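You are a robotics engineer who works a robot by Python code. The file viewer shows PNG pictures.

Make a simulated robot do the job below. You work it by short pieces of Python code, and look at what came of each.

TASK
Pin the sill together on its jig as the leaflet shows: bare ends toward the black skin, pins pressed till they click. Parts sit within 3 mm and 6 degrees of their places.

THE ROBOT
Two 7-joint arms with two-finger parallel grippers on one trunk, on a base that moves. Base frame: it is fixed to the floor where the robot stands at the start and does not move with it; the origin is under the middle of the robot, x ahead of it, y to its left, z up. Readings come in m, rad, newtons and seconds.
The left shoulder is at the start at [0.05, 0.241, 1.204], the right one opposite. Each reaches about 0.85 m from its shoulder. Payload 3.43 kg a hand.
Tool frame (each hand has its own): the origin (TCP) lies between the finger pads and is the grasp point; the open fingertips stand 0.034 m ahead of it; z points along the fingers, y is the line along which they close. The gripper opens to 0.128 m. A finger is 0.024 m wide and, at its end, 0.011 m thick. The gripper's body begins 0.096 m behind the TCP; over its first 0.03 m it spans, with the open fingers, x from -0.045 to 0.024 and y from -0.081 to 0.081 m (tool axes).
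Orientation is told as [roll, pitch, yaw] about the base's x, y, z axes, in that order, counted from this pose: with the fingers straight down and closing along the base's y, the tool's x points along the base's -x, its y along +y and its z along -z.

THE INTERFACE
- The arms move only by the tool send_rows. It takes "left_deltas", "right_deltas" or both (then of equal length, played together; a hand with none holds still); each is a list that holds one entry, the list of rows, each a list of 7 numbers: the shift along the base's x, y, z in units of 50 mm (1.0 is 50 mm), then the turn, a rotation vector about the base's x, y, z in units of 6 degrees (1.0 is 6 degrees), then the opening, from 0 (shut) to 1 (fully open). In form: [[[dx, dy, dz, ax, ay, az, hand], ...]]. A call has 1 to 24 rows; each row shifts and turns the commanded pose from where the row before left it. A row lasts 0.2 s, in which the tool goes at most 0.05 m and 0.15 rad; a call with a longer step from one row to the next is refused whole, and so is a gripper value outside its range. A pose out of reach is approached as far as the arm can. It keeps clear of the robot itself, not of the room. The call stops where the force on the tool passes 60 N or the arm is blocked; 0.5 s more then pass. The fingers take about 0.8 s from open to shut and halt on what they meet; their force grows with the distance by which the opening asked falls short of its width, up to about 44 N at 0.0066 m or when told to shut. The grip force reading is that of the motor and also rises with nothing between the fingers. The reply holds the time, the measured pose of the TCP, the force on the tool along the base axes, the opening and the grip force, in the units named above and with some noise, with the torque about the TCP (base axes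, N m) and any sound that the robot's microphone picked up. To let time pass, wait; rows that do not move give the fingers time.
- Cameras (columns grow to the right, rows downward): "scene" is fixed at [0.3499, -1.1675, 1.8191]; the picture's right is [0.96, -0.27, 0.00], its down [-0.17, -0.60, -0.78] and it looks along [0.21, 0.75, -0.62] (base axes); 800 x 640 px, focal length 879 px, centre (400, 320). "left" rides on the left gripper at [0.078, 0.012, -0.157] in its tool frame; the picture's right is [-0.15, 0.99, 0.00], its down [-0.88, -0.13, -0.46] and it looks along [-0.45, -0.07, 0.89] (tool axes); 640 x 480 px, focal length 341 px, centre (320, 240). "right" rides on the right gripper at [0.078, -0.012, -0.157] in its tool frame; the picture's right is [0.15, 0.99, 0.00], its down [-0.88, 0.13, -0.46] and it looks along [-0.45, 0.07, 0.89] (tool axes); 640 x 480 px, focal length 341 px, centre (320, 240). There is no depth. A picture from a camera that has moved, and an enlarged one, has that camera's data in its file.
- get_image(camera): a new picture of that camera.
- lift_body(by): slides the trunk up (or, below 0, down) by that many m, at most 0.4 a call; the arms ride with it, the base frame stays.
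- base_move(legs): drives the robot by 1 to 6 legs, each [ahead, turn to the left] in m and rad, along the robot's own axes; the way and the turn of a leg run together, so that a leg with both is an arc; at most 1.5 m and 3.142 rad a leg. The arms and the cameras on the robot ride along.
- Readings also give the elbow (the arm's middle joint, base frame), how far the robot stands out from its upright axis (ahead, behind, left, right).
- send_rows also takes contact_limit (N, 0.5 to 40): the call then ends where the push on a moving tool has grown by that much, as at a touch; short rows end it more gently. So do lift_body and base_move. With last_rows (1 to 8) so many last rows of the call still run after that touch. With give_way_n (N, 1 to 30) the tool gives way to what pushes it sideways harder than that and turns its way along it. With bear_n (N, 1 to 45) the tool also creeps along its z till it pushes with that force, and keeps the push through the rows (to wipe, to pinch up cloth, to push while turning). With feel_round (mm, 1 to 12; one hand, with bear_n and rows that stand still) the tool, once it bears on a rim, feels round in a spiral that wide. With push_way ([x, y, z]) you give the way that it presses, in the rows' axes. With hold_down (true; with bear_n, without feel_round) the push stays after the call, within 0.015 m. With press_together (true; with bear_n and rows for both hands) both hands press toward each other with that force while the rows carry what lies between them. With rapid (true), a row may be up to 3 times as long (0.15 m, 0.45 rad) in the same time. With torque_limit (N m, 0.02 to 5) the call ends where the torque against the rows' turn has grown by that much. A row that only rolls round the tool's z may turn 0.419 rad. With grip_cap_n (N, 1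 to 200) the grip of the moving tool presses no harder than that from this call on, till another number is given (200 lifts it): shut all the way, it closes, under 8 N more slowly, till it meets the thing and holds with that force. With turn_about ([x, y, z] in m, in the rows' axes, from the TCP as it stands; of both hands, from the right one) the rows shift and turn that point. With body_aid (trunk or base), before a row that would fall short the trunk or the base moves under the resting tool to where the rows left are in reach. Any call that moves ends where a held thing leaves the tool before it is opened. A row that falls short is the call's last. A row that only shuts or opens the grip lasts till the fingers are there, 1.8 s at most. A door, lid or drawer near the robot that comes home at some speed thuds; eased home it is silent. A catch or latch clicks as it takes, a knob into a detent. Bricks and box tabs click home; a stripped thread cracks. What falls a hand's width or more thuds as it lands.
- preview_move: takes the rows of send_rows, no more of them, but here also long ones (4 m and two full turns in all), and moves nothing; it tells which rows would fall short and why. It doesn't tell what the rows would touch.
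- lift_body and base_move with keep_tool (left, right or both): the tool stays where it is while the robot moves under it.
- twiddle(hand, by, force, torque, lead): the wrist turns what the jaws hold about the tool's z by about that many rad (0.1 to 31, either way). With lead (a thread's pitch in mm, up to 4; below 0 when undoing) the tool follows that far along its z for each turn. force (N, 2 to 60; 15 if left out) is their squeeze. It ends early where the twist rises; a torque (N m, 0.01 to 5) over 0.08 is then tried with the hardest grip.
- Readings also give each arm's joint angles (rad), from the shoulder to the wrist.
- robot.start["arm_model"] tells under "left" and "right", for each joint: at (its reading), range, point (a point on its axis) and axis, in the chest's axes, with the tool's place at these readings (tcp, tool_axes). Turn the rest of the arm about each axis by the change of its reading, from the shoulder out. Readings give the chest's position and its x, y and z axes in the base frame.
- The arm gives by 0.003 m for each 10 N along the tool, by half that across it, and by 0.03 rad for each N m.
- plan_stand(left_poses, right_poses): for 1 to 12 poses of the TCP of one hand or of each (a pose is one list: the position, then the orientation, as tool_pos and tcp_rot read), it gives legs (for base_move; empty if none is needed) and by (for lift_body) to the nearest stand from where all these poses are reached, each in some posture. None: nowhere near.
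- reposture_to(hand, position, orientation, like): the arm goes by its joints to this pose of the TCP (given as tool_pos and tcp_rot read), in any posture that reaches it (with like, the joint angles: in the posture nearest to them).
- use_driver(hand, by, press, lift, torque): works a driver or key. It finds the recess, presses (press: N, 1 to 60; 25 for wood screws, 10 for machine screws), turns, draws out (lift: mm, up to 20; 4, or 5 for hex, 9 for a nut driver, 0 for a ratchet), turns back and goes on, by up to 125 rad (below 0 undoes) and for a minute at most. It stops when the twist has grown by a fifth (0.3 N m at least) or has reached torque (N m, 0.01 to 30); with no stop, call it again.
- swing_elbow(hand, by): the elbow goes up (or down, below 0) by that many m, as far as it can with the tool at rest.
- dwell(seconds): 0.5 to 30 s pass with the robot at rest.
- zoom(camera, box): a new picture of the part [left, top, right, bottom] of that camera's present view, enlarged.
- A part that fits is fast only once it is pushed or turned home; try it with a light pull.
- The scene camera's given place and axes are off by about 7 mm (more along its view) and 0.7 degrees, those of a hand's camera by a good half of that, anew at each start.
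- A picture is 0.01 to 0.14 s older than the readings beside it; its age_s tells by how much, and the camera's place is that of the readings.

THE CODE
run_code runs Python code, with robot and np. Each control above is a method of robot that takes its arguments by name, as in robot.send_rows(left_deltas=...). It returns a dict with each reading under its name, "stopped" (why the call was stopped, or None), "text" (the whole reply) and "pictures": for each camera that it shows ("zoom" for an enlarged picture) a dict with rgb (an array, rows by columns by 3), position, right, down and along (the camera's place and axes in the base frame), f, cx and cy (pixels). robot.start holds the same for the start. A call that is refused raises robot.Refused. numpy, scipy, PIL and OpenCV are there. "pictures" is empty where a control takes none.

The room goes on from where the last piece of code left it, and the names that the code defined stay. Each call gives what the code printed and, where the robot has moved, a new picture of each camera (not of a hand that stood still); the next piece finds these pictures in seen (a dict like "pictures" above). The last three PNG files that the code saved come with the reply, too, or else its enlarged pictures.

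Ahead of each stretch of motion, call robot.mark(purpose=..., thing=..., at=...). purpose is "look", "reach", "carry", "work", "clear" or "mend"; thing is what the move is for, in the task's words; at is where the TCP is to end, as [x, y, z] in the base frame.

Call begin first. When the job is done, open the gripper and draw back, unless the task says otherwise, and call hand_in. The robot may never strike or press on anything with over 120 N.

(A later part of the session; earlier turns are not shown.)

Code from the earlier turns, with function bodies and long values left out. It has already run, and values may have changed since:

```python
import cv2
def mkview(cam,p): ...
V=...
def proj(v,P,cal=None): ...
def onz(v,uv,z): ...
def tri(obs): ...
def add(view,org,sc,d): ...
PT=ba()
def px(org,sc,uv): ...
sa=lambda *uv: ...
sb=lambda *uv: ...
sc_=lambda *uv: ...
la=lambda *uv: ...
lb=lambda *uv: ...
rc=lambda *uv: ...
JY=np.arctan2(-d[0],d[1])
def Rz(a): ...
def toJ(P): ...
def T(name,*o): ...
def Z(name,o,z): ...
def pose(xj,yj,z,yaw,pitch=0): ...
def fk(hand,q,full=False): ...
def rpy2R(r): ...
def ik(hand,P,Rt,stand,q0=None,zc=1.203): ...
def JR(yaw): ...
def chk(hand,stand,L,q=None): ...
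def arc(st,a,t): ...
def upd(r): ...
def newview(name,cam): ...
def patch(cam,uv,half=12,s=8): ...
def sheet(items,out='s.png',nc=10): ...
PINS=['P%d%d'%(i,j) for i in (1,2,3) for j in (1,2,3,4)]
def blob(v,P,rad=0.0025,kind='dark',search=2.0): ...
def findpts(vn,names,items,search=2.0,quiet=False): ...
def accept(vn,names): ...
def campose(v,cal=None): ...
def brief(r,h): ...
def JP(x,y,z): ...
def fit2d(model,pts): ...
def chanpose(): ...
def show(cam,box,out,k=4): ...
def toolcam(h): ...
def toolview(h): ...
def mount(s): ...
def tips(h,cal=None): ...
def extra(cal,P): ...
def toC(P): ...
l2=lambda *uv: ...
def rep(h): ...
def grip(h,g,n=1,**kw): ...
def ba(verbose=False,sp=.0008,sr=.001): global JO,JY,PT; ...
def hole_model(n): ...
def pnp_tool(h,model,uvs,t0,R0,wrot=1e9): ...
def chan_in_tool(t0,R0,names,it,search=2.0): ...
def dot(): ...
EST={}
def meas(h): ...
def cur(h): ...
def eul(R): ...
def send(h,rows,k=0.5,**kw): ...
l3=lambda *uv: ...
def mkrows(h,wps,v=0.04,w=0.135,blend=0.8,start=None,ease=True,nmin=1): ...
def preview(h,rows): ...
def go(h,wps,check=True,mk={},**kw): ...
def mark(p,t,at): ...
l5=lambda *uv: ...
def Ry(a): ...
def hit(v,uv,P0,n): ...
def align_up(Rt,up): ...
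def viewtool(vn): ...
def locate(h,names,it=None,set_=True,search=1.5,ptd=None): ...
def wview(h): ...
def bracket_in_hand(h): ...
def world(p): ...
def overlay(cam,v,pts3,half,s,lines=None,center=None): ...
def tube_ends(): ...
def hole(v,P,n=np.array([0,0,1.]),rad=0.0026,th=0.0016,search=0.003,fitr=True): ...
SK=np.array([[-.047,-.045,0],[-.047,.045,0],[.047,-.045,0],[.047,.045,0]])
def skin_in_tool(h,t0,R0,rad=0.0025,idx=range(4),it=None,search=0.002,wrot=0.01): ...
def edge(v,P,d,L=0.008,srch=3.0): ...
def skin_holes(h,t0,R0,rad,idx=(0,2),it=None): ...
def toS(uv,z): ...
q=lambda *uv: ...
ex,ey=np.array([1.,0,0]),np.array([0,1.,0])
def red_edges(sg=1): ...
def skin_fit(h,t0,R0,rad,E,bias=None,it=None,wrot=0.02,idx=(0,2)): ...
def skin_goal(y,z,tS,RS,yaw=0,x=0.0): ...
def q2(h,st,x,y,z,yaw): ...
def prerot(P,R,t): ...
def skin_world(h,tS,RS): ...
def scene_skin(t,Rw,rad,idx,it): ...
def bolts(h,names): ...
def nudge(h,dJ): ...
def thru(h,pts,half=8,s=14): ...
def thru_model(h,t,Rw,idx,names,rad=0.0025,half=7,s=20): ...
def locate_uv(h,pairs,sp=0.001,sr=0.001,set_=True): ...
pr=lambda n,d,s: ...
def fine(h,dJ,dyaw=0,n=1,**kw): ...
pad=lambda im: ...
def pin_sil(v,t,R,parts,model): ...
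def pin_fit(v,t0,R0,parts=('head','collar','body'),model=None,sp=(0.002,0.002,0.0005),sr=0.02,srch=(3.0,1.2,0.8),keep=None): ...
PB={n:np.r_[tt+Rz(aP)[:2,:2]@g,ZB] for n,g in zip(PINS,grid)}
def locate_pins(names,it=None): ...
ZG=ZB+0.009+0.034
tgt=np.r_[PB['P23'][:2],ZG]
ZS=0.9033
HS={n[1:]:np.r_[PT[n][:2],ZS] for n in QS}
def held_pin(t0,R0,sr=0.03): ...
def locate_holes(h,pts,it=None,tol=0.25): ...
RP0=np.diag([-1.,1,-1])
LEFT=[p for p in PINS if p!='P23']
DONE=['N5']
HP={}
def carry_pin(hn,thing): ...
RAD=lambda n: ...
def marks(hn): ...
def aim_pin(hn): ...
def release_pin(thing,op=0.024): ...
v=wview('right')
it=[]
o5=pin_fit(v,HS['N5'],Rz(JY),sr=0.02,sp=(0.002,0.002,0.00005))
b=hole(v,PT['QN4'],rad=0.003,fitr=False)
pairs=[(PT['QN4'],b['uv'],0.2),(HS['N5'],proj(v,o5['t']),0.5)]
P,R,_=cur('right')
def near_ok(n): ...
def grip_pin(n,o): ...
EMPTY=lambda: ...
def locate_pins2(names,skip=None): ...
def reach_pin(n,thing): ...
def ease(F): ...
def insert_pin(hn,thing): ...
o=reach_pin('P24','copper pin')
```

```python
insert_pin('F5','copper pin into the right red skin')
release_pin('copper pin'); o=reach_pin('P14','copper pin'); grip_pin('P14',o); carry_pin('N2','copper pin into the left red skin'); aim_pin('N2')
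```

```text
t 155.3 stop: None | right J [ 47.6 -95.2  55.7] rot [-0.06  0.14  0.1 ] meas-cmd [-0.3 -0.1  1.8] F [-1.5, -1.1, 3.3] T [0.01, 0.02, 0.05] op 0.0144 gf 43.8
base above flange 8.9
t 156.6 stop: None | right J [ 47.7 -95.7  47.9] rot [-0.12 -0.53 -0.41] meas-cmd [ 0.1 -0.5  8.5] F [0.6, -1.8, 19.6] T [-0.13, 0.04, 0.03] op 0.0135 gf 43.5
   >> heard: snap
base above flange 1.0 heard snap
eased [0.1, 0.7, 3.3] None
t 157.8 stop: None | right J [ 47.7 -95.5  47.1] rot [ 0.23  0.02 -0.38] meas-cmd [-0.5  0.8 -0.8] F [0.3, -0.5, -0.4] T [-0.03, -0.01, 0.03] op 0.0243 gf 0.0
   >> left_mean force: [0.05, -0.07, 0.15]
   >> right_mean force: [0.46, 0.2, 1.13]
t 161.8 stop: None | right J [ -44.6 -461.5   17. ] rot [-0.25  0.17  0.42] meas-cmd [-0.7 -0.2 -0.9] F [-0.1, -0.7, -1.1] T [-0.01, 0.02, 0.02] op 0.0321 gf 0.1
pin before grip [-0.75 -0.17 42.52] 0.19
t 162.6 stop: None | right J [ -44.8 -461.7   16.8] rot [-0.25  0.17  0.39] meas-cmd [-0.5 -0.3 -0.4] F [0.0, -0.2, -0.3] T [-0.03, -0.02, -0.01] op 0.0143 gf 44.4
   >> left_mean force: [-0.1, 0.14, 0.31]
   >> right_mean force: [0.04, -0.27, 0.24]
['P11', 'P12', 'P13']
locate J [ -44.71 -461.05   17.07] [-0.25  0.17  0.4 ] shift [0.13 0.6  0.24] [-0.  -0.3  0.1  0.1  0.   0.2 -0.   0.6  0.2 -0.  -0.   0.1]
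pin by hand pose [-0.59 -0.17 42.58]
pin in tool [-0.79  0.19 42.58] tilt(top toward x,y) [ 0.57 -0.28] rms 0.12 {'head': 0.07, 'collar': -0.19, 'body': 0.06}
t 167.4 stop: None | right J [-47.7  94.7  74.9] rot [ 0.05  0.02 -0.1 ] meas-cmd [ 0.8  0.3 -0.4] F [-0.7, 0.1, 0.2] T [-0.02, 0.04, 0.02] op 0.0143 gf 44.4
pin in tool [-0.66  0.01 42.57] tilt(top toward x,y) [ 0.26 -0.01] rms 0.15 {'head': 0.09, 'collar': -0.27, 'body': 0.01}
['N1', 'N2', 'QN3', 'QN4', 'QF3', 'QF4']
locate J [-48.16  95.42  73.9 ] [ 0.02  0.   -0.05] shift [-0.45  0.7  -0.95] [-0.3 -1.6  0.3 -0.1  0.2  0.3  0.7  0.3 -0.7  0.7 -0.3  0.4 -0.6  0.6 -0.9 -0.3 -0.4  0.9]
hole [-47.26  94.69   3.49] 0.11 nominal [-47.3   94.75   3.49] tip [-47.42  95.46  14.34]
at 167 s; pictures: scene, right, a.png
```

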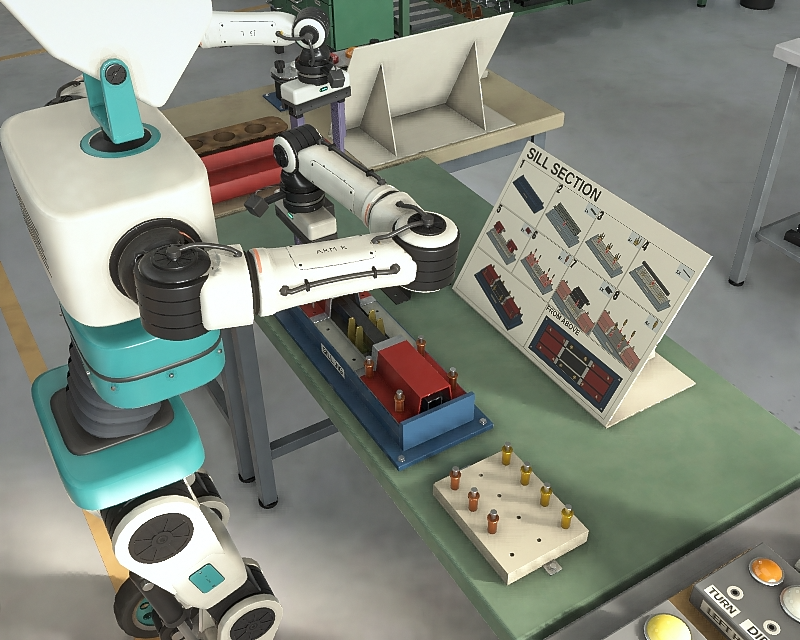

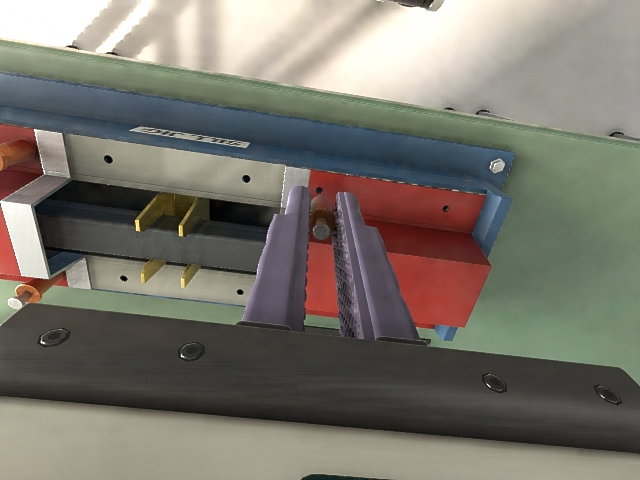

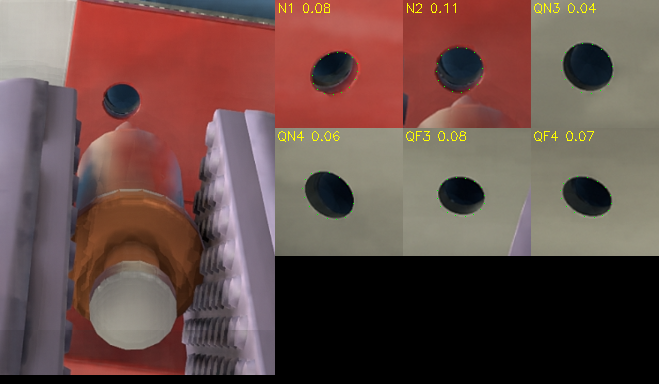

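```python
insert_pin('N2','copper pin into the left red skin')
release_pin('copper pin'); o=reach_pin('P13','copper pin'); grip_pin('P13',o); carry_pin('F1','copper pin into the left red skin'); aim_pin('F1')
```

```text
t 168.6 stop: None | right J [-47.8  94.4  54.7] rot [ 0.05 -0.08 -0.13] meas-cmd [ 0.4 -0.6  1.3] F [-0.5, -0.1, 3.4] T [-0.04, 0.02, -0.01] op 0.0143 gf 43.7
base above flange 8.7
t 169.9 stop: None | right J [-47.4  93.7  46.3] rot [ 0.2  -0.31 -0.08] meas-cmd [ 0.5 -0.7  7.8] F [-0.4, -1.8, 19.0] T [-0.07, 0.03, 0.01] op 0.0143 gf 44.1
   >> heard: snap
base above flange 0.3 heard snap
eased [0.8, 0.4, 1.3] None
t 171.2 stop: None | right J [-47.9  93.3  46.3] rot [ 0.08 -0.17 -0.13] meas-cmd [-0.9 -2.  -0.8] F [-0.9, 0.2, 0.2] T [0.0, 0.0, -0.02] op 0.0244 gf 0.1
   >> left_mean force: [0.12, 0.1, -0.43]
   >> right_mean force: [0.83, 1.39, 1.58]
t 175.6 stop: None | right J [ -44.2 -416.8   17.3] rot [-0.21  0.11  0.06] meas-cmd [ 0.1  1.2 -0.4] F [-0.7, 0.2, 0.0] T [-0.01, -0.03, 0.05] op 0.0314 gf 0.1
pin before grip [ 0.05 -0.62 42.79] 0.21
t 176.4 stop: None | right J [ -44.1 -416.5   17.2] rot [-0.21  0.1   0.06] meas-cmd [ 0.1  0.6 -0.1] F [-0.3, 0.1, 0.1] T [-0.02, -0.05, 0.02] op 0.0146 gf 44.0
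   >> left_mean force: [0.3, -0.07, -0.04]
   >> right_mean force: [-0.46, 0.15, -0.15]
['P11', 'P12']
locate J [ -43.84 -416.63   17.06] [-0.21  0.1   0.06] shift [ 0.3  -0.17 -0.16] [-0.2  0.1  0.1 -0.   0.3 -0.1 -0.2 -0.  -0.  -0. ]
pin by hand pose [ 0.29 -0.59 42.58]
pin in tool [ 0.18 -0.46 42.57] tilt(top toward x,y) [0.18 1.1 ] rms 0.13 {'head': 0.08, 'collar': -0.14, 'body': 0.02}
24 rows; every row is in reach
t 181.7 stop: None | right J [ 47.1 185.8  75.3] rot [-0.16  0.03  0.06] meas-cmd [0.1 0.7 0.5] F [0.9, 0.4, -0.3] T [0.0, -0.01, 0.01] op 0.0145 gf 43.9
pin in tool [ 0.22 -0.57 42.57] tilt(top toward x,y) [-0.   1.3] rms 0.15 {'head': 0.08, 'collar': -0.27, 'body': 0.02}
['N1', 'F1', 'F2', 'QF3']
locate J [ 46.75 187.4   74.39] [-0.18  0.03  0.12] shift [-0.37  1.61 -0.9 ] [-1.3  0.4  1.7 -1.1  1.7  0.1 -1.4  0.5 -0.8  1.5 -0.9 -0.2 -0.1  1. ]
hole [ 47.17 184.66   3.49] 0.11 nominal [ 46.89 184.96   3.49] tip [ 46.5  186.26  14.83]
at 182 s; pictures: scene, right, a.png
```

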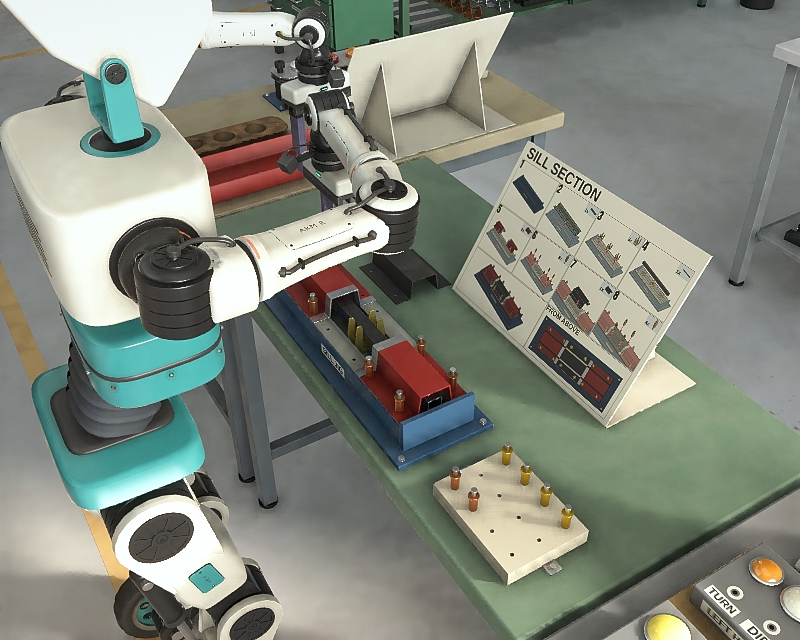

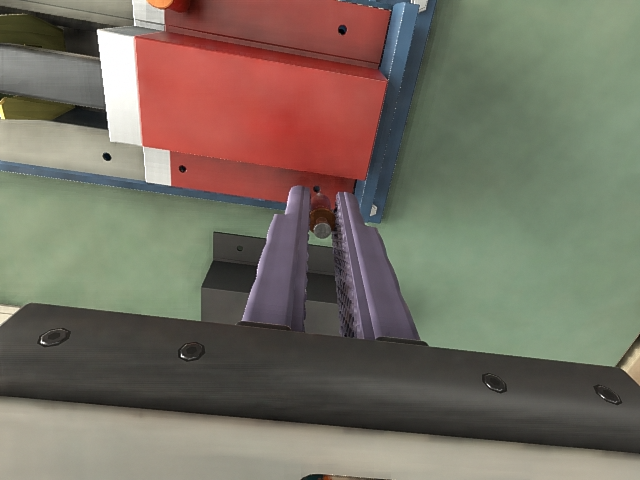

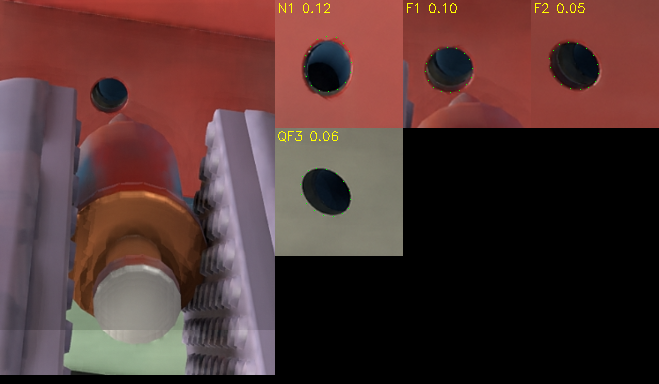

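```python
insert_pin('F1','copper pin into the left red skin')
release_pin('copper pin',0.023); o=reach_pin('P12','copper pin'); grip_pin('P12',o); carry_pin('N1','copper pin into the left red skin'); aim_pin('N1')
```

```text
t 183.1 stop: None | right J [ 47.1 185.5  55.1] rot [ 0.46 -0.49  0.09] meas-cmd [-0.3 -0.6  2.2] F [0.6, 1.6, 3.6] T [0.05, -0.06, -0.02] op 0.0145 gf 44.0
base above flange 9.1
t 184.5 stop: None | right J [ 47.9 184.4  46.6] rot [ 0.54 -0.55  0.13] meas-cmd [ 0.8 -1.1  8.1] F [-0.2, -1.3, 17.3] T [-0.02, -0.02, -0.03] op 0.0145 gf 43.7
   >> heard: snap
base above flange 0.6 heard snap
eased [2.2, 1.0, 3.0] None
t 185.7 stop: None | right J [ 47.4 183.7  45.4] rot [ 0.17 -0.1   0.11] meas-cmd [-1.2 -0.1 -2.7] F [-0.6, -0.2, 0.1] T [0.01, -0.03, 0.03] op 0.0232 gf 0.1
   >> left_mean force: [-0.02, 0.14, -0.09]
   >> right_mean force: [0.42, 0.75, 2.15]
t 190.3 stop: None | right J [ -44.7 -373.2   16.6] rot [ 0.04  0.18 -0.45] meas-cmd [-1.   0.3 -1.8] F [-0.6, 0.5, 0.2] T [0.01, -0.01, 0.0] op 0.0312 gf 0.0
pin before grip [-0.97  0.18 42.1 ] 0.24
t 191.1 stop: None | right J [ -44.9 -373.1   16.2] rot [ 0.04  0.18 -0.48] meas-cmd [-0.6  0.2 -0.8] F [-1.4, 0.4, -0.1] T [-0.01, 0.02, 0.03] op 0.0144 gf 43.8
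   >> left_mean force: [-0.01, 0.04, -0.08]
   >> right_mean force: [0.12, 0.16, 0.04]
['P11']
pin by hand pose [-0.89 -0.25 41.73]
pin in tool [-0.83 -0.06 41.72] tilt(top toward x,y) [0.24 0.29] rms 0.16 {'head': 0.1, 'collar': -0.25, 'body': 0.04}
22 rows; every row is in reach
t 195.8 stop: None | right J [-48.1 186.1  73.6] rot [-0.1   0.23 -0.07] meas-cmd [ 0.   2.3 -1.3] F [0.1, 0.1, -0.7] T [0.02, -0.01, -0.01] op 0.0144 gf 44.0
pin in tool [-0.74 -0.14 41.71] tilt(top toward x,y) [-0.06  0.42] rms 0.2 {'head': 0.12, 'collar': -0.21, 'body': 0.01}
['N1', 'QN3', 'QF3']
locate J [-48.95 187.14  72.98] [-0.11  0.22 -0.02] shift [-0.81  1.07 -0.6 ] [-0.1 -1.6  0.5  0.7 -0.2  0.8 -1.1  0.8 -0.6 -0.1 -0.2  0.8]
hole [-46.99 184.95   3.49] 0.12 nominal [-47.32 184.89   3.49] tip [-48.46 186.77  14.27]
at 196 s; pictures: scene, right, a.png
```

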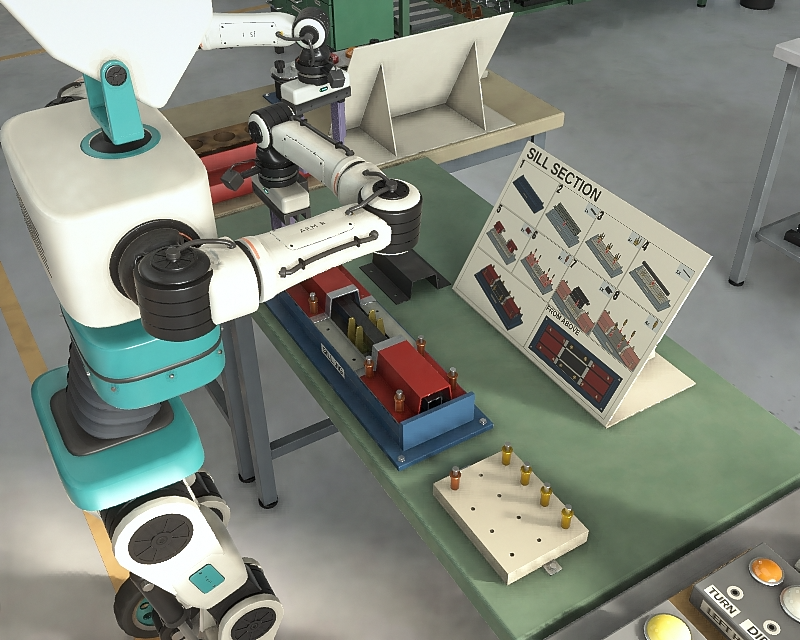

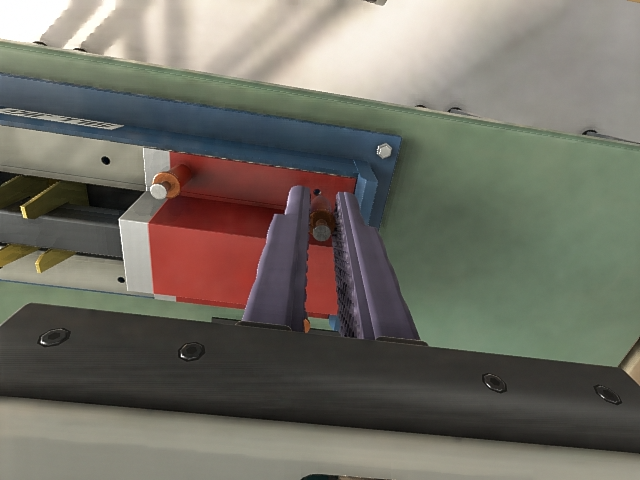

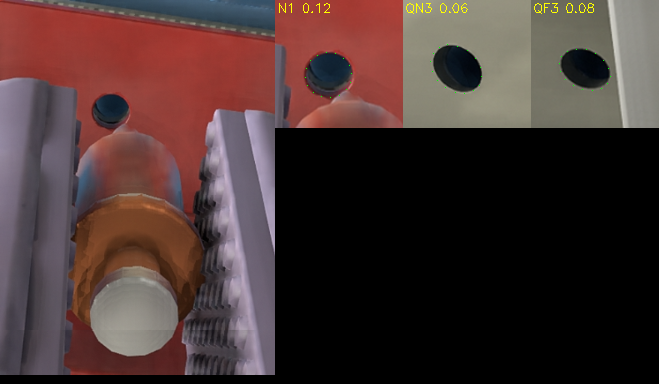

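```python
HP['aim']=HS['N1']+Rz(JY)@[0.0,0.0001,0]
insert_pin('N1','copper pin into the left red skin')
release_pin('copper pin',0.023); o=reach_pin('P11','copper pin'); grip_pin('P11',o); carry_pin('F2','copper pin into the left red skin'); aim_pin('F2')
```

```text
t 197.1 stop: None | right J [-48.2 184.9  54.2] rot [ 0.02 -0.22 -0.08] meas-cmd [-0.2 -0.8  2. ] F [-0.1, -0.8, 5.0] T [0.0, -0.02, -0.02] op 0.0144 gf 43.9
base above flange 9.0
t 198.4 stop: None | right J [-47.7 183.8  45.7] rot [ 0.09 -0.46  0.05] meas-cmd [ 0.4 -1.1  8. ] F [0.7, -1.3, 18.4] T [-0.04, -0.01, -0.01] op 0.0144 gf 43.8
   >> heard: snap
base above flange 0.5 heard snap
eased [0.8, 2.3, 2.7] None
t 199.9 stop: None | right J [-47.7 183.8  45.5] rot [ 0.15 -0.36  0.03] meas-cmd [-0.2 -0.3 -0.4] F [0.1, -0.5, 0.9] T [-0.01, 0.02, -0.05] op 0.0233 gf 0.0
   >> left_mean force: [-0.25, 0.51, 0.07]
   >> right_mean force: [0.03, 0.61, 1.37]
t 204.3 stop: None | right J [ -43.5 -329.4   16.6] rot [ 0.13  0.32 -0.03] meas-cmd [ 1.2 -0.1 -1.8] F [-0.4, -0.2, 0.7] T [-0.02, -0.04, 0.0] op 0.0313 gf 0.1
pin before grip [-0.28  0.08 42.1 ] 0.2
t 205.3 stop: None | right J [ -43.3 -329.4   16.1] rot [ 0.14  0.31 -0.03] meas-cmd [ 0.6  0.  -1. ] F [0.0, 0.7, -0.7] T [-0.02, 0.01, -0.01] op 0.0145 gf 44.2
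   >> left_mean force: [-0.36, 0.03, -0.08]
   >> right_mean force: [-0.02, 0.25, -0.23]
[]
pin by hand pose [ 0.67 -0.05 41.6 ]
pin in tool [-0.23 -0.32 41.59] tilt(top toward x,y) [0.53 0.76] rms 0.15 {'head': 0.08, 'collar': -0.16, 'body': 0.04}
t 209.5 stop: None | right J [46.  95.8 74. ] rot [-0.07 -0.21 -0.11] meas-cmd [-1.3  1.4 -0.1] F [-0.3, -0.6, -0.7] T [0.01, -0.04, -0.01] op 0.0144 gf 44.1
pin in tool [-0.16 -0.44 41.59] tilt(top toward x,y) [0.39 0.93] rms 0.14 {'head': 0.09, 'collar': -0.3, 'body': 0.01}
['QN3', 'F2', 'QF3', 'QF4']
locate J [45.74 96.62 73.74] [-0.08 -0.21 -0.07] shift [-0.22  0.82 -0.29] [-0.1  0.4  0.7 -1.4 -0.   0.1 -0.4  0.7 -0.4  0.7 -0.3 -0.2 -0.1  0.6]
hole [47.15 94.73  3.49] 0.09 nominal [46.83 94.79  3.49] tip [46.23 95.81 15.15]
at 210 s; pictures: scene, right, a.png
```

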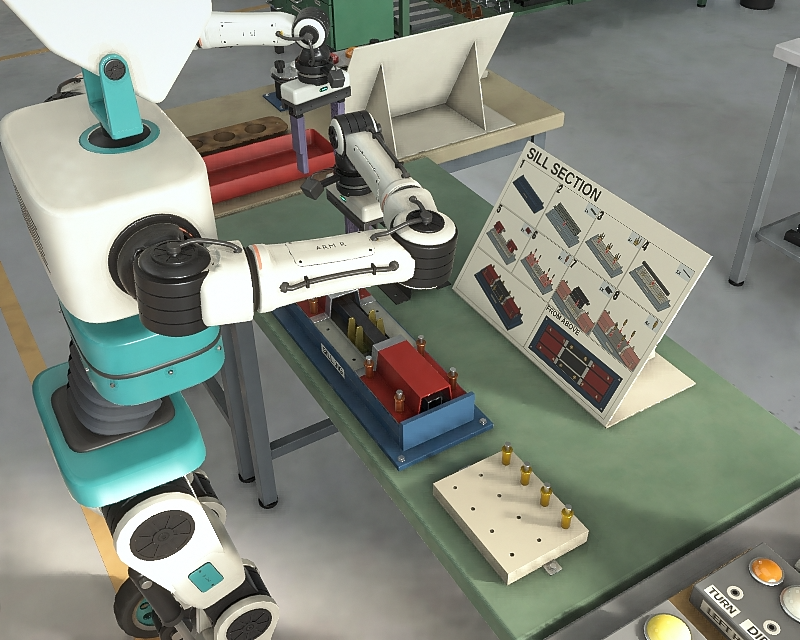

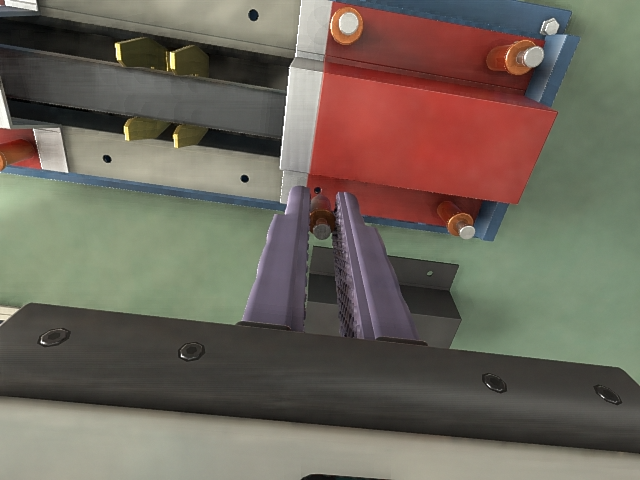

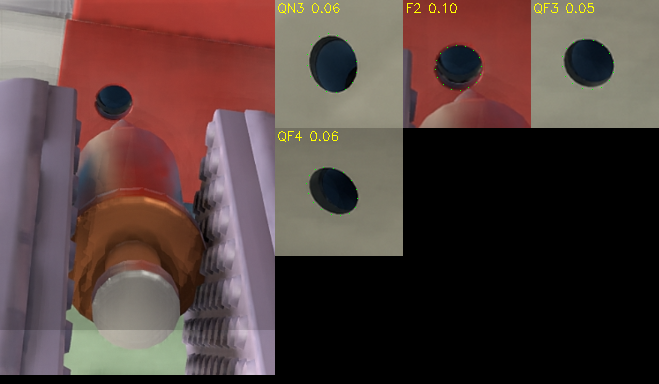

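```python
v=wview('right'); Ex=Rz(JY)[:,0]; Ey=Rz(JY)[:,1]
def edgeY(v,x,y,z,L=0.005):
    e=edge(v,JP(x,y,z),Ex,L=L,srch=2.5)
    return None if e is None else (np.round(toJ(onz(v,e['uv'],z))[1],2),round(e['g'],2))
print('B top',[edgeY(v,x,70.1,ZS+0.0367) for x in (-15,0,15)],'B fl',edgeY(v,-45,70.1,ZS),'A fl',edgeY(v,45,-70.5,ZS),edgeY(v,53,-70.5,ZS))
insert_pin('F2','copper pin into the left red skin')
release_pin('copper pin')
P,R,_=cur('right'); tgt=np.r_[PB['P33'][:2],0.97]
mark('reach','brass pin',np.r_[PB['P33'][:2],ZG])
r=go('right',[(np.r_[P[:2],1.0],None,None,0.03),(np.r_[tgt[:2],0.995],JR(0),0.032),(tgt,None,None,0.03)],check=False)
it=[]
for n in ['K1','K2','K4']:
    b=hole(V['S0'],PT[n],rad=0.0029,fitr=False); it.append((n,b['img'])); print(n,np.round(b['uv']-b['pred'],2),round(b['cost'],2),toJ(b['P']))
sheet(it)
```

```text
B top [(np.float64(70.22), np.float64(2.25)), (np.float64(70.2), np.float64(2.52)), (np.float64(70.18), np.float64(3.35))] B fl (np.float64(70.27), np.float64(2.21)) A fl (np.float64(-70.73), np.float64(1.71)) (np.float64(-70.73), np.float64(2.04))
t 210.9 stop: None | right J [46.6 94.8 57.7] rot [-0.11 -0.16  0.38] meas-cmd [-0.1 -0.7  4.6] F [-0.1, 0.1, 5.0] T [-0.04, 0.05, 0.02] op 0.0145 gf 43.7
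base above flange 12.6
Traceback (most recent call last):
  File "code92", line 7, in <module>
    insert_pin('F2','copper pin into the left red skin')
    ~~~~~~~~~~^^^^^^^^^^^^^^^^^^^^^^^^^^^^^^^^^^^^^^^^^^
  File "code87", line 34, in insert_pin
    assert hgt<0.011,'tip did not go in'
           ^^^^^^^^^
AssertionError: tip did not go in
at 211 s; pictures: scene, right, 1118_zoom.png, 1119_zoom.png, 1120_zoom.png
```

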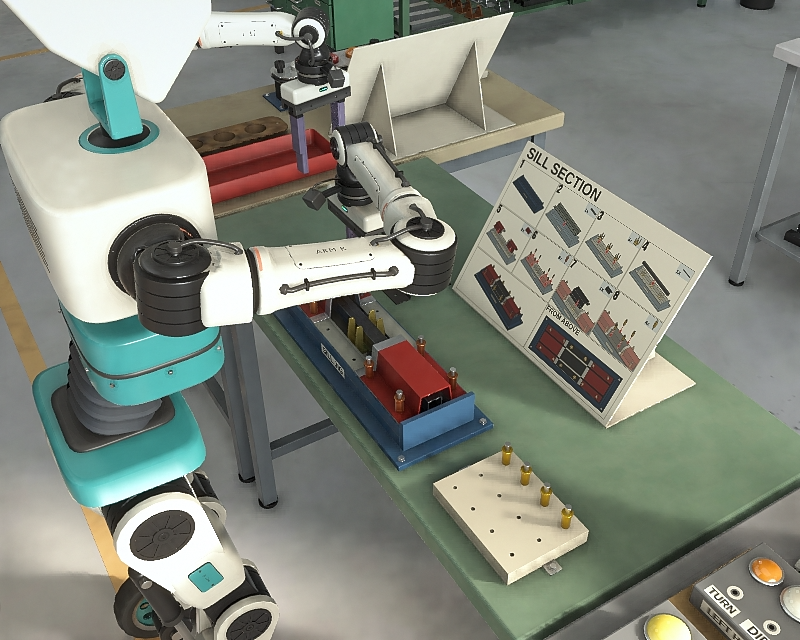

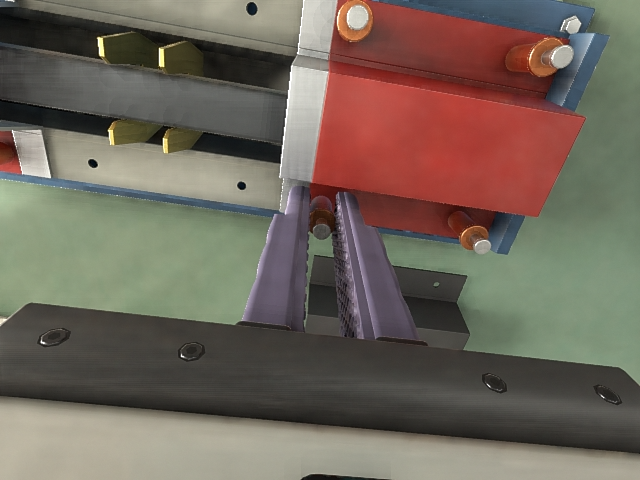

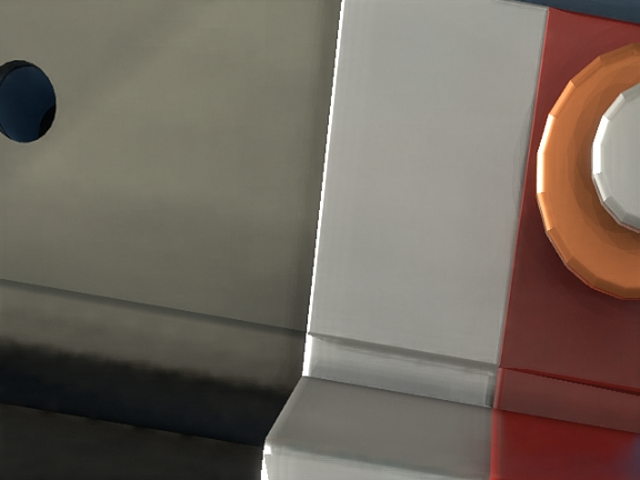

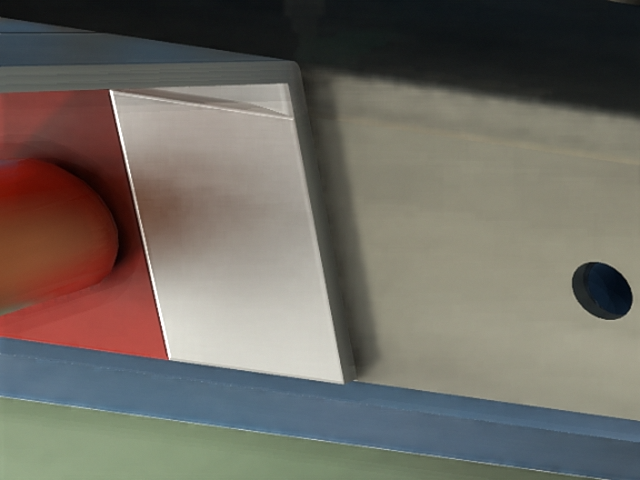

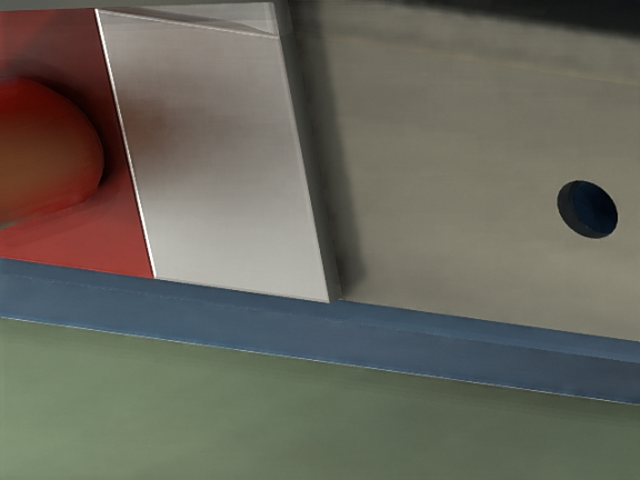

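```python
it=[]; mk_={k:v for k,v in marks('F2').items() if k!='F2'}; locate_holes('right',mk_,it,tol=0.17)
o=held_pin(HP['o']['t'],RP0); P,R,_=cur('right'); print('base',toJ(P+R@o['t']),'tip',toJ(P+R@(o['t']-0.017*o['R'][:,2])),'hole',toJ(HS['F2']))
show('right',[290,170,355,245],'a.png',9);
```

```text
['QF3', 'QF4']
locate J [46.36 95.32 56.32] [-0.1  -0.16  0.39] shift [-0.28  0.54 -1.36] [-0.4 -0.3  0.5  0.1 -0.4  0.4 -1.4  0.2  0.1  0.1]
pin in tool [-0.38  0.16 41.59] tilt(top toward x,y) [ 0.78 -0.33] rms 0.15 {'head': 0.08, 'collar': -0.29, 'body': 0.02}
base [46.8447 95.4169 14.7268] tip [47.1229 95.4873 -2.2708] hole [46.8296 94.7933  3.4861]
at 211 s; pictures: a.png
```

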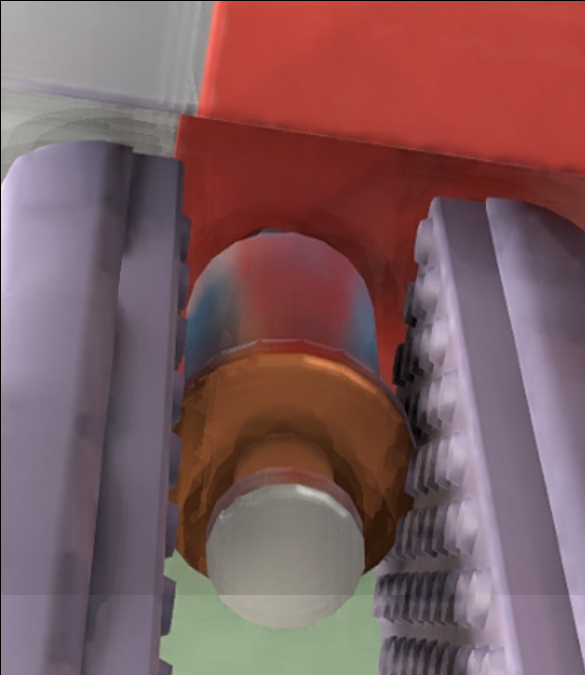

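```python
r=fine('right',[0,-0.2,-15.7],n=5,contact_limit=27)
mk_={k:v for k,v in marks('F2').items() if k!='F2'}; locate_holes('right',mk_,None,tol=0.17)
P,R,_=cur('right'); hgt=(P+R@HP['o']['t'])[2]-ZS; print('base above flange',round(hgt*1000,1),'heard',r.get('heard')); dot()
```

```text
t 212.3 stop: None | right J [46.7 95.1 45.6] rot [-0.08 -0.41  0.36] meas-cmd [ 0.4 -0.1  5. ] F [-1.0, -2.3, 16.4] T [-0.07, 0.01, -0.02] op 0.0135 gf 43.6
   >> heard: snap
['QF3', 'QF4']
locate J [46.82 95.43 45.12] [-0.08 -0.41  0.37] shift [ 0.11  0.37 -0.49] [-0.1 -0.3  0.1  0.3  0.   0.4 -0.5  0.   0.   0.2]
base above flange 0.0 heard snap
at 212 s; pictures: scene, right, s.png
```

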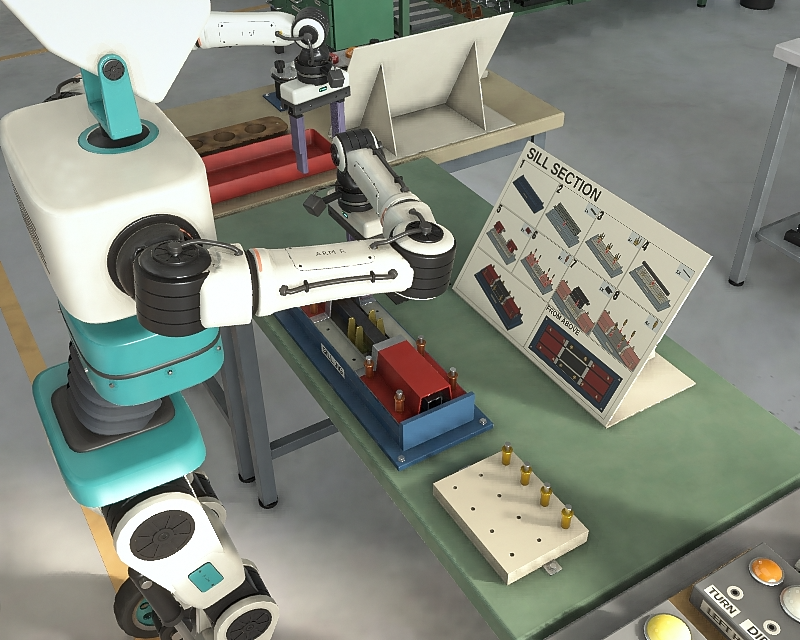

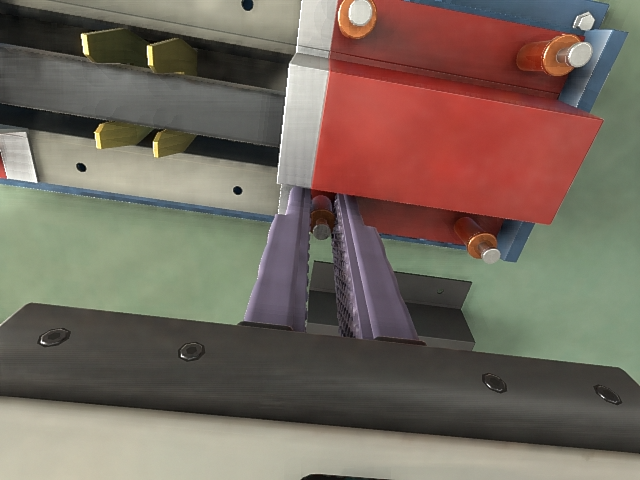

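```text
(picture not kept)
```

```python
DONE.append('F2'); ease(16.4)
release_pin('copper pin')
P,R,_=cur('right'); tgt=np.r_[PB['P33'][:2],0.97]
mark('reach','brass pin',np.r_[PB['P33'][:2],ZG])
r=go('right',[(np.r_[P[:2],1.0],None,None,0.03),(np.r_[tgt[:2],0.995],JR(0),0.032),(tgt,None,None,0.03)],check=False)
it=[]
for n in ['K1','K2','K4']:
    b=hole(V['S0'],PT[n],rad=0.0029,fitr=False); it.append((n,b['img'])); print(n,np.round(b['uv']-b['pred'],2),round(b['cost'],2),toJ(b['P']))
sheet(it)
tt,aK,e=fit2d(SK[[1,0,2],:2],[PT[n] for n in ['K1','K2','K4']]); cK=np.r_[tt,PT['K1'][2]]; print(toJ(cK),np.degrees(aK-JY),e)
```

```text
eased [-0.2, 0.4, 4.8] None
t 214.0 stop: None | right J [47.  94.9 45.5] rot [-0.05 -0.16  0.4 ] meas-cmd [ 0.6 -0.3 -0.2] F [-0.3, -0.5, -0.5] T [-0.02, -0.02, -0.02] op 0.0245 gf 0.0
   >> left_mean force: [0.09, 0.07, 0.07]
   >> right_mean force: [-0.12, 0.24, -0.32]
t 218.0 stop: None | right J [  43.4 -418.4   69.5] rot [-0.1   0.41 -0.33] meas-cmd [-0.9 -1.9 -1.4] F [-0.5, 0.8, -0.1] T [-0.02, 0.01, 0.03] op 0.0314 gf 0.0
K1 [ 0.03 -0.09] 0.18 [131.1929 215.8041 -48.3632]
K2 [-0.05  0.06] 0.18 [131.245  125.6373 -48.3929]
K4 [ 1.34 -0.49] 0.33 [229.1392 126.0493 -48.3676]
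[178.4155 170.8915 -48.3632] 0.36595534150740927 0.0004559656347821184
at 218 s; pictures: scene, right, s.png
```

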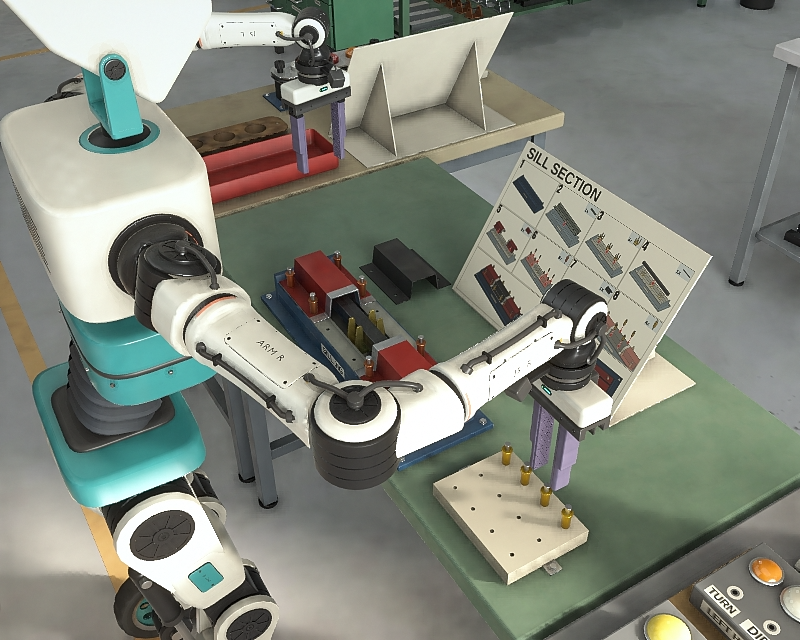

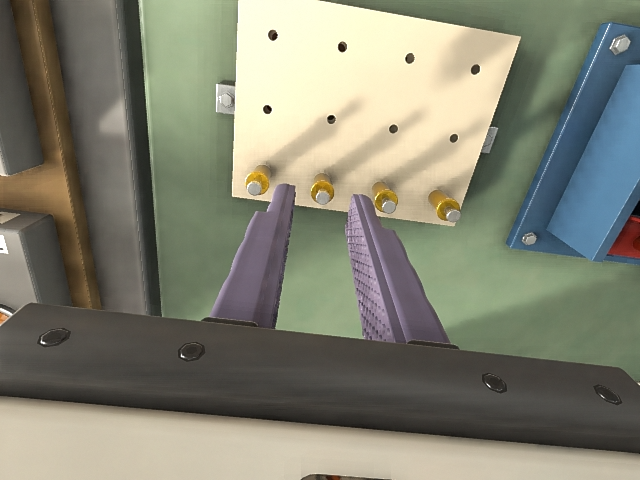

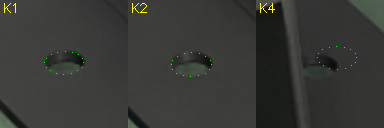

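```python
cK=JP(178.3,170.7,0.8515); aK=JY+np.radians(0.05)
tgt=np.r_[cK[:2],0.8915]; Rt=rpy2R([0,0,aK+np.pi/2])
mark('reach','black skin',tgt)
EST.pop('left',None)
r=go('left',[(tgt+[0,0,0.1],Rt,0.08),(tgt,None,None,0.02)])
P,R,_=cur('left'); it=[]; v=wview('left')
for i in range(4):
    b=hole(v,cK+Rz(aK)@SK[i],rad=0.0029,search=0.002,fitr=True); it.append(('%d %.2f'%(i,b['cost']),np.clip(b['img']*2.0,0,255).astype(np.uint8))); print(i,np.round(b['uv']-b['pred'],2),round(b['r']*2000,2),toJ(b['P']))
sheet(it)
```

```text
13 rows; every row is in reach
t 221.1 stop: None | left J [178.2 170.4  -8.4] rot [ 0.19 -0.11 89.68] meas-cmd [-0.2 -0.6 -0.2] F [1.0, -0.9, 0.3] T [0.0, 0.01, 0.02] op 0.0794 gf 0.0
0 [ 0.81 -1.21] 5.54 [130.8688 125.1036 -48.3139]
1 [ 0.53 -0.54] 5.64 [130.8921 215.2952 -48.3139]
2 [ 0.2  -1.32] 5.77 [225.0273 125.054  -48.3139]
3 [ 0.23 -0.54] 5.75 [225.0073 215.3356 -48.3139]
at 221 s; pictures: scene, left, s.png
```

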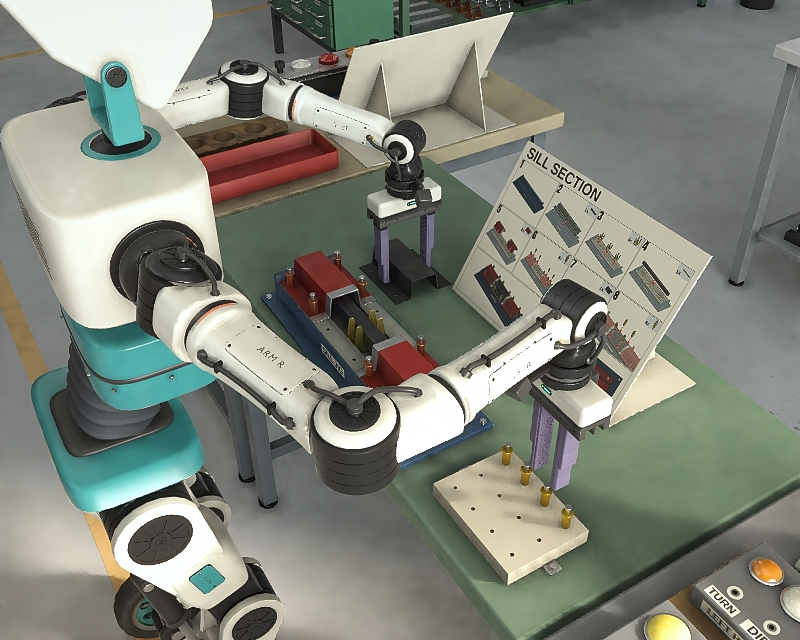

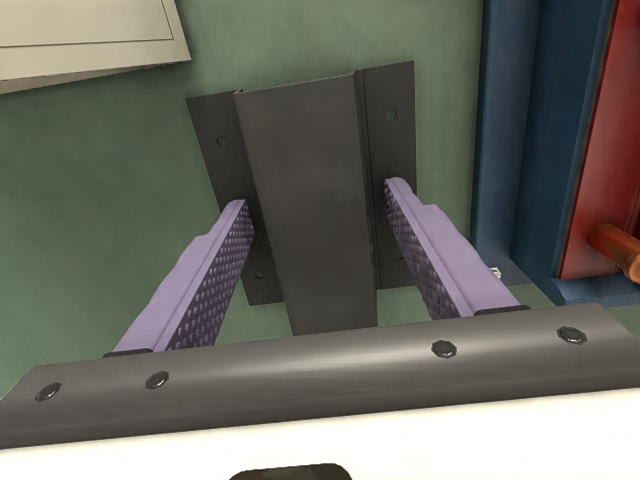

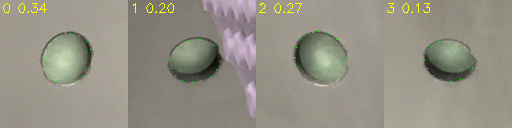

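```python
r=send('left',[[0,0,0,0,0,0,0.0]])
P,R,_=cur('left'); it=[]; tv=toolview('left')
t0,R0=R.T@(cK-P),R.T@Rz(aK)
o=skin_holes('left',t0,R0,0.0028,it=it)
tS,RS,e=pnp_tool('left',[a for a,b in o],[b for a,b in o],t0,R0,0.001); print(t0*1000,tS*1000,RS,e)
up=RS[:,2]; z0=0.0396; hs=[hit(tv,b,np.array([0,0,z0]),up) for a,b in o]; tS=(hs[0]+hs[1])/2+RS[:,1]*0.045; print('at known height',tS*1000,np.linalg.norm(hs[0]-hs[1]))
EK=[(np.array(p),d) for p,d in [([.046,-.0693,0],ex),([-.046,-.0693,0],ex),([.0599,-.05,0],ey),([-.06,-.05,0],ey),([-.06,-.015,0],ey),([.012,-.0693,.0367],ex),([-.012,-.0693,.0367],ex),([.045,.0693,0],ex),([-.038,.0693,0],ex)]]
_,_,biasK=skin_fit('left',tS,RS,0.0028,EK)
hov,Rt=skin_goal(-0.3,0.951,tS,RS,x=-0.1)
mark('carry','black skin between the red skins',skin_goal(0,0.903,tS,RS)[0])
r=go('left',[(P+[0,0,0.115]+Rz(JY)@[-0.005,-0.005,0],None,None,0.03),(hov+[0,0,0.018],Rt,None,0.035),(hov,None,None,0.012)]); print(r['left_joint angles'])
tS2,RS2,offs=skin_fit('left',tS,RS,0.0028,EK,biasK,it)
t,Rw=skin_world('left',tS,RS); sk=scene_skin(t,Rw,0.0028,[0,1,2],it); sheet(it,nc=12)
```

```text
t 222.2 stop: None | left J [178.1 170.3  -8.5] rot [ 0.16 -0.15 89.76] meas-cmd [-0.2 -0.2 -0.2] F [0.2, 0.2, -0.3] T [-0.02, 0.04, 0.01] op 0.0597 gf 33.2
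   >> left_mean force: [-0.16, -0.12, -0.11]
   >> right_mean force: [-0.12, -0.32, 0.12]
[-0.3412 -0.2618 39.7794] [ 0.6204 -0.0663 39.365 ] [[-0.0039 -1.     -0.0022]
 [-1.      0.0039  0.0026]
 [-0.0025  0.0022 -1.    ]] 0.12521828548298686
at known height [ 0.5858 -0.0737 39.5985] 0.09411168241666734
skin in tool [ 0.55 -0.07 39.29] drot [ 0.2  -0.02  0.04] res [ 0.2  0.7 -0.5  2.4 -0.2 -0.5 -0.2 -0.5 -0.3  1.4  1.5  1.4  1.7] offs [-0.   -0.05  0.3  -0.   -0.   -0.35 -0.4  -0.7  -0.6 ]
14 rows; every row is in reach
t 225.5 stop: None | left J [-0.2  0.7 91.5] rot [ 0.26 -0.16 89.83] meas-cmd [-0.2  1.   1.5] F [0.5, 0.0, -2.9] T [-0.02, 0.02, 0.01] op 0.0594 gf 33.4
[1.712, -0.024, -1.641, 1.569, -1.426, 1.501, 0.023]
skin in tool [ 0.79  0.02 39.36] drot [-0.   -0.23 -0.12] res [-0.9 -6.6  0.5 -2.4  0.4 -0.   0.4  0.2 -0.9 -1.5 -0.8 -1.4 -0.7] offs [ 0.15  0.6   0.25 -0.05 -0.    0.8   0.75 -0.75 -0.6 ]
skin J [-0.25  0.23 51.92] rot [0.03 0.08 0.04]
scene hole 0 [-0.06 -0.27] -> J shift [ 0.23  0.62 -0.  ] 0.19
scene hole 1 [-0.15 -0.16] -> J shift [-0.01  0.51  0.  ] 0.21
scene hole 2 [ 0.02 -0.2 ] -> J shift [ 0.31  0.43 -0.  ] 0.08
at 225 s; pictures: scene, left, s.png
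```

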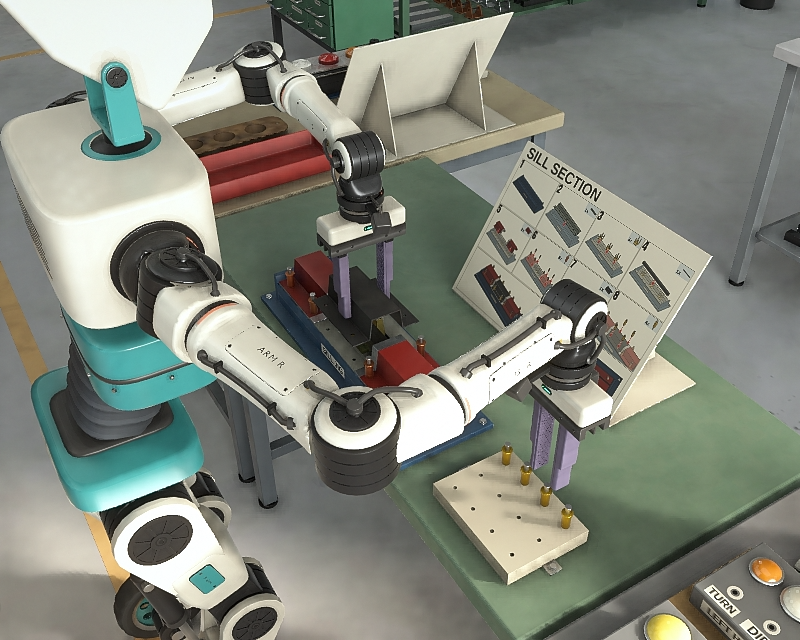

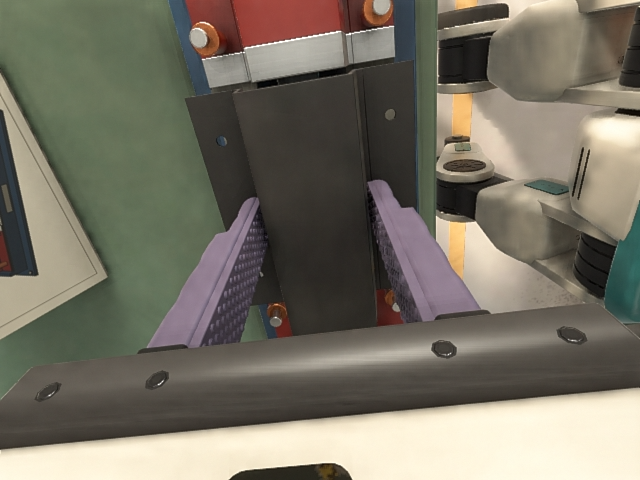

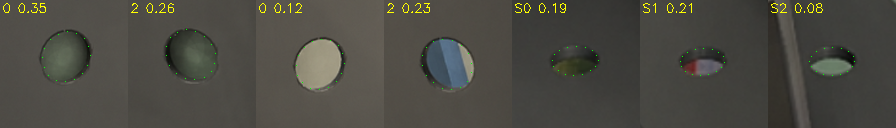

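```python
tS=np.array([0.00079,-0.00003,0.0395]); v=wview('left'); t,Rw=skin_world('left',tS,RS)
print('A top',[edgeY(v,x,-70.7,ZS+0.0367) for x in (-15,0,15)],'A fl',[edgeY(v,x,-70.7,ZS) for x in (-50,-42,42,50)])
print('K fl',[edgeY(v,x,-69,t[2]) for x in (-52,45)],'far',[edgeY(v,x,69,t[2],L=0.003) for x in (-38,45)])
def edgeX(v,x,y,z,L=0.004):
    e=edge(v,JP(x,y,z),Ey,L=L,srch=2.5)
    return None if e is None else (np.round(toJ(onz(v,e['uv'],z))[0],2),round(e['g'],2))
print('A sides',edgeX(v,60,-79,ZS),edgeX(v,-60,-79,ZS),'K sides',edgeX(v,60,-55,t[2]),edgeX(v,-60,-55,t[2]))
for n in ['N5','F5']:
    o_=pin_fit(v,HS[n],Rz(JY),parts=('head','collar'),sr=0.0005,sp=(0.002,0.002,0.00005)); print(n,toJ(o_['t']),o_['rms'])
show('left',[175,10,425,115],'a.png',5);
```

```text
skin J [-0.29  0.02 52.02] rot [0.03 0.08 0.04]
A top [(np.float64(-70.94), np.float64(3.17)), (np.float64(-70.92), np.float64(3.26)), (np.float64(-70.9), np.float64(3.82))] A fl [(np.float64(-70.93), np.float64(3.82)), (np.float64(-70.93), np.float64(3.47)), (np.float64(-70.87), np.float64(3.14)), (np.float64(-70.85), np.float64(3.17))]
K fl [(np.float64(-69.11), np.float64(0.77)), (np.float64(-69.12), np.float64(0.82))] far [(np.float64(70.03), np.float64(0.46)), (np.float64(70.05), np.float64(0.52))]
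A sides (np.float64(59.51), np.float64(1.71)) (np.float64(-60.64), np.float64(2.14)) K sides (np.float64(59.75), np.float64(1.26)) (np.float64(-60.21), np.float64(1.11))
N5 [-47.5087 -95.6395   3.4819] 0.18823419121568552
F5 [ 47.328  -95.3095   3.4794] 0.2079012929836686
at 225 s; pictures: a.png
```

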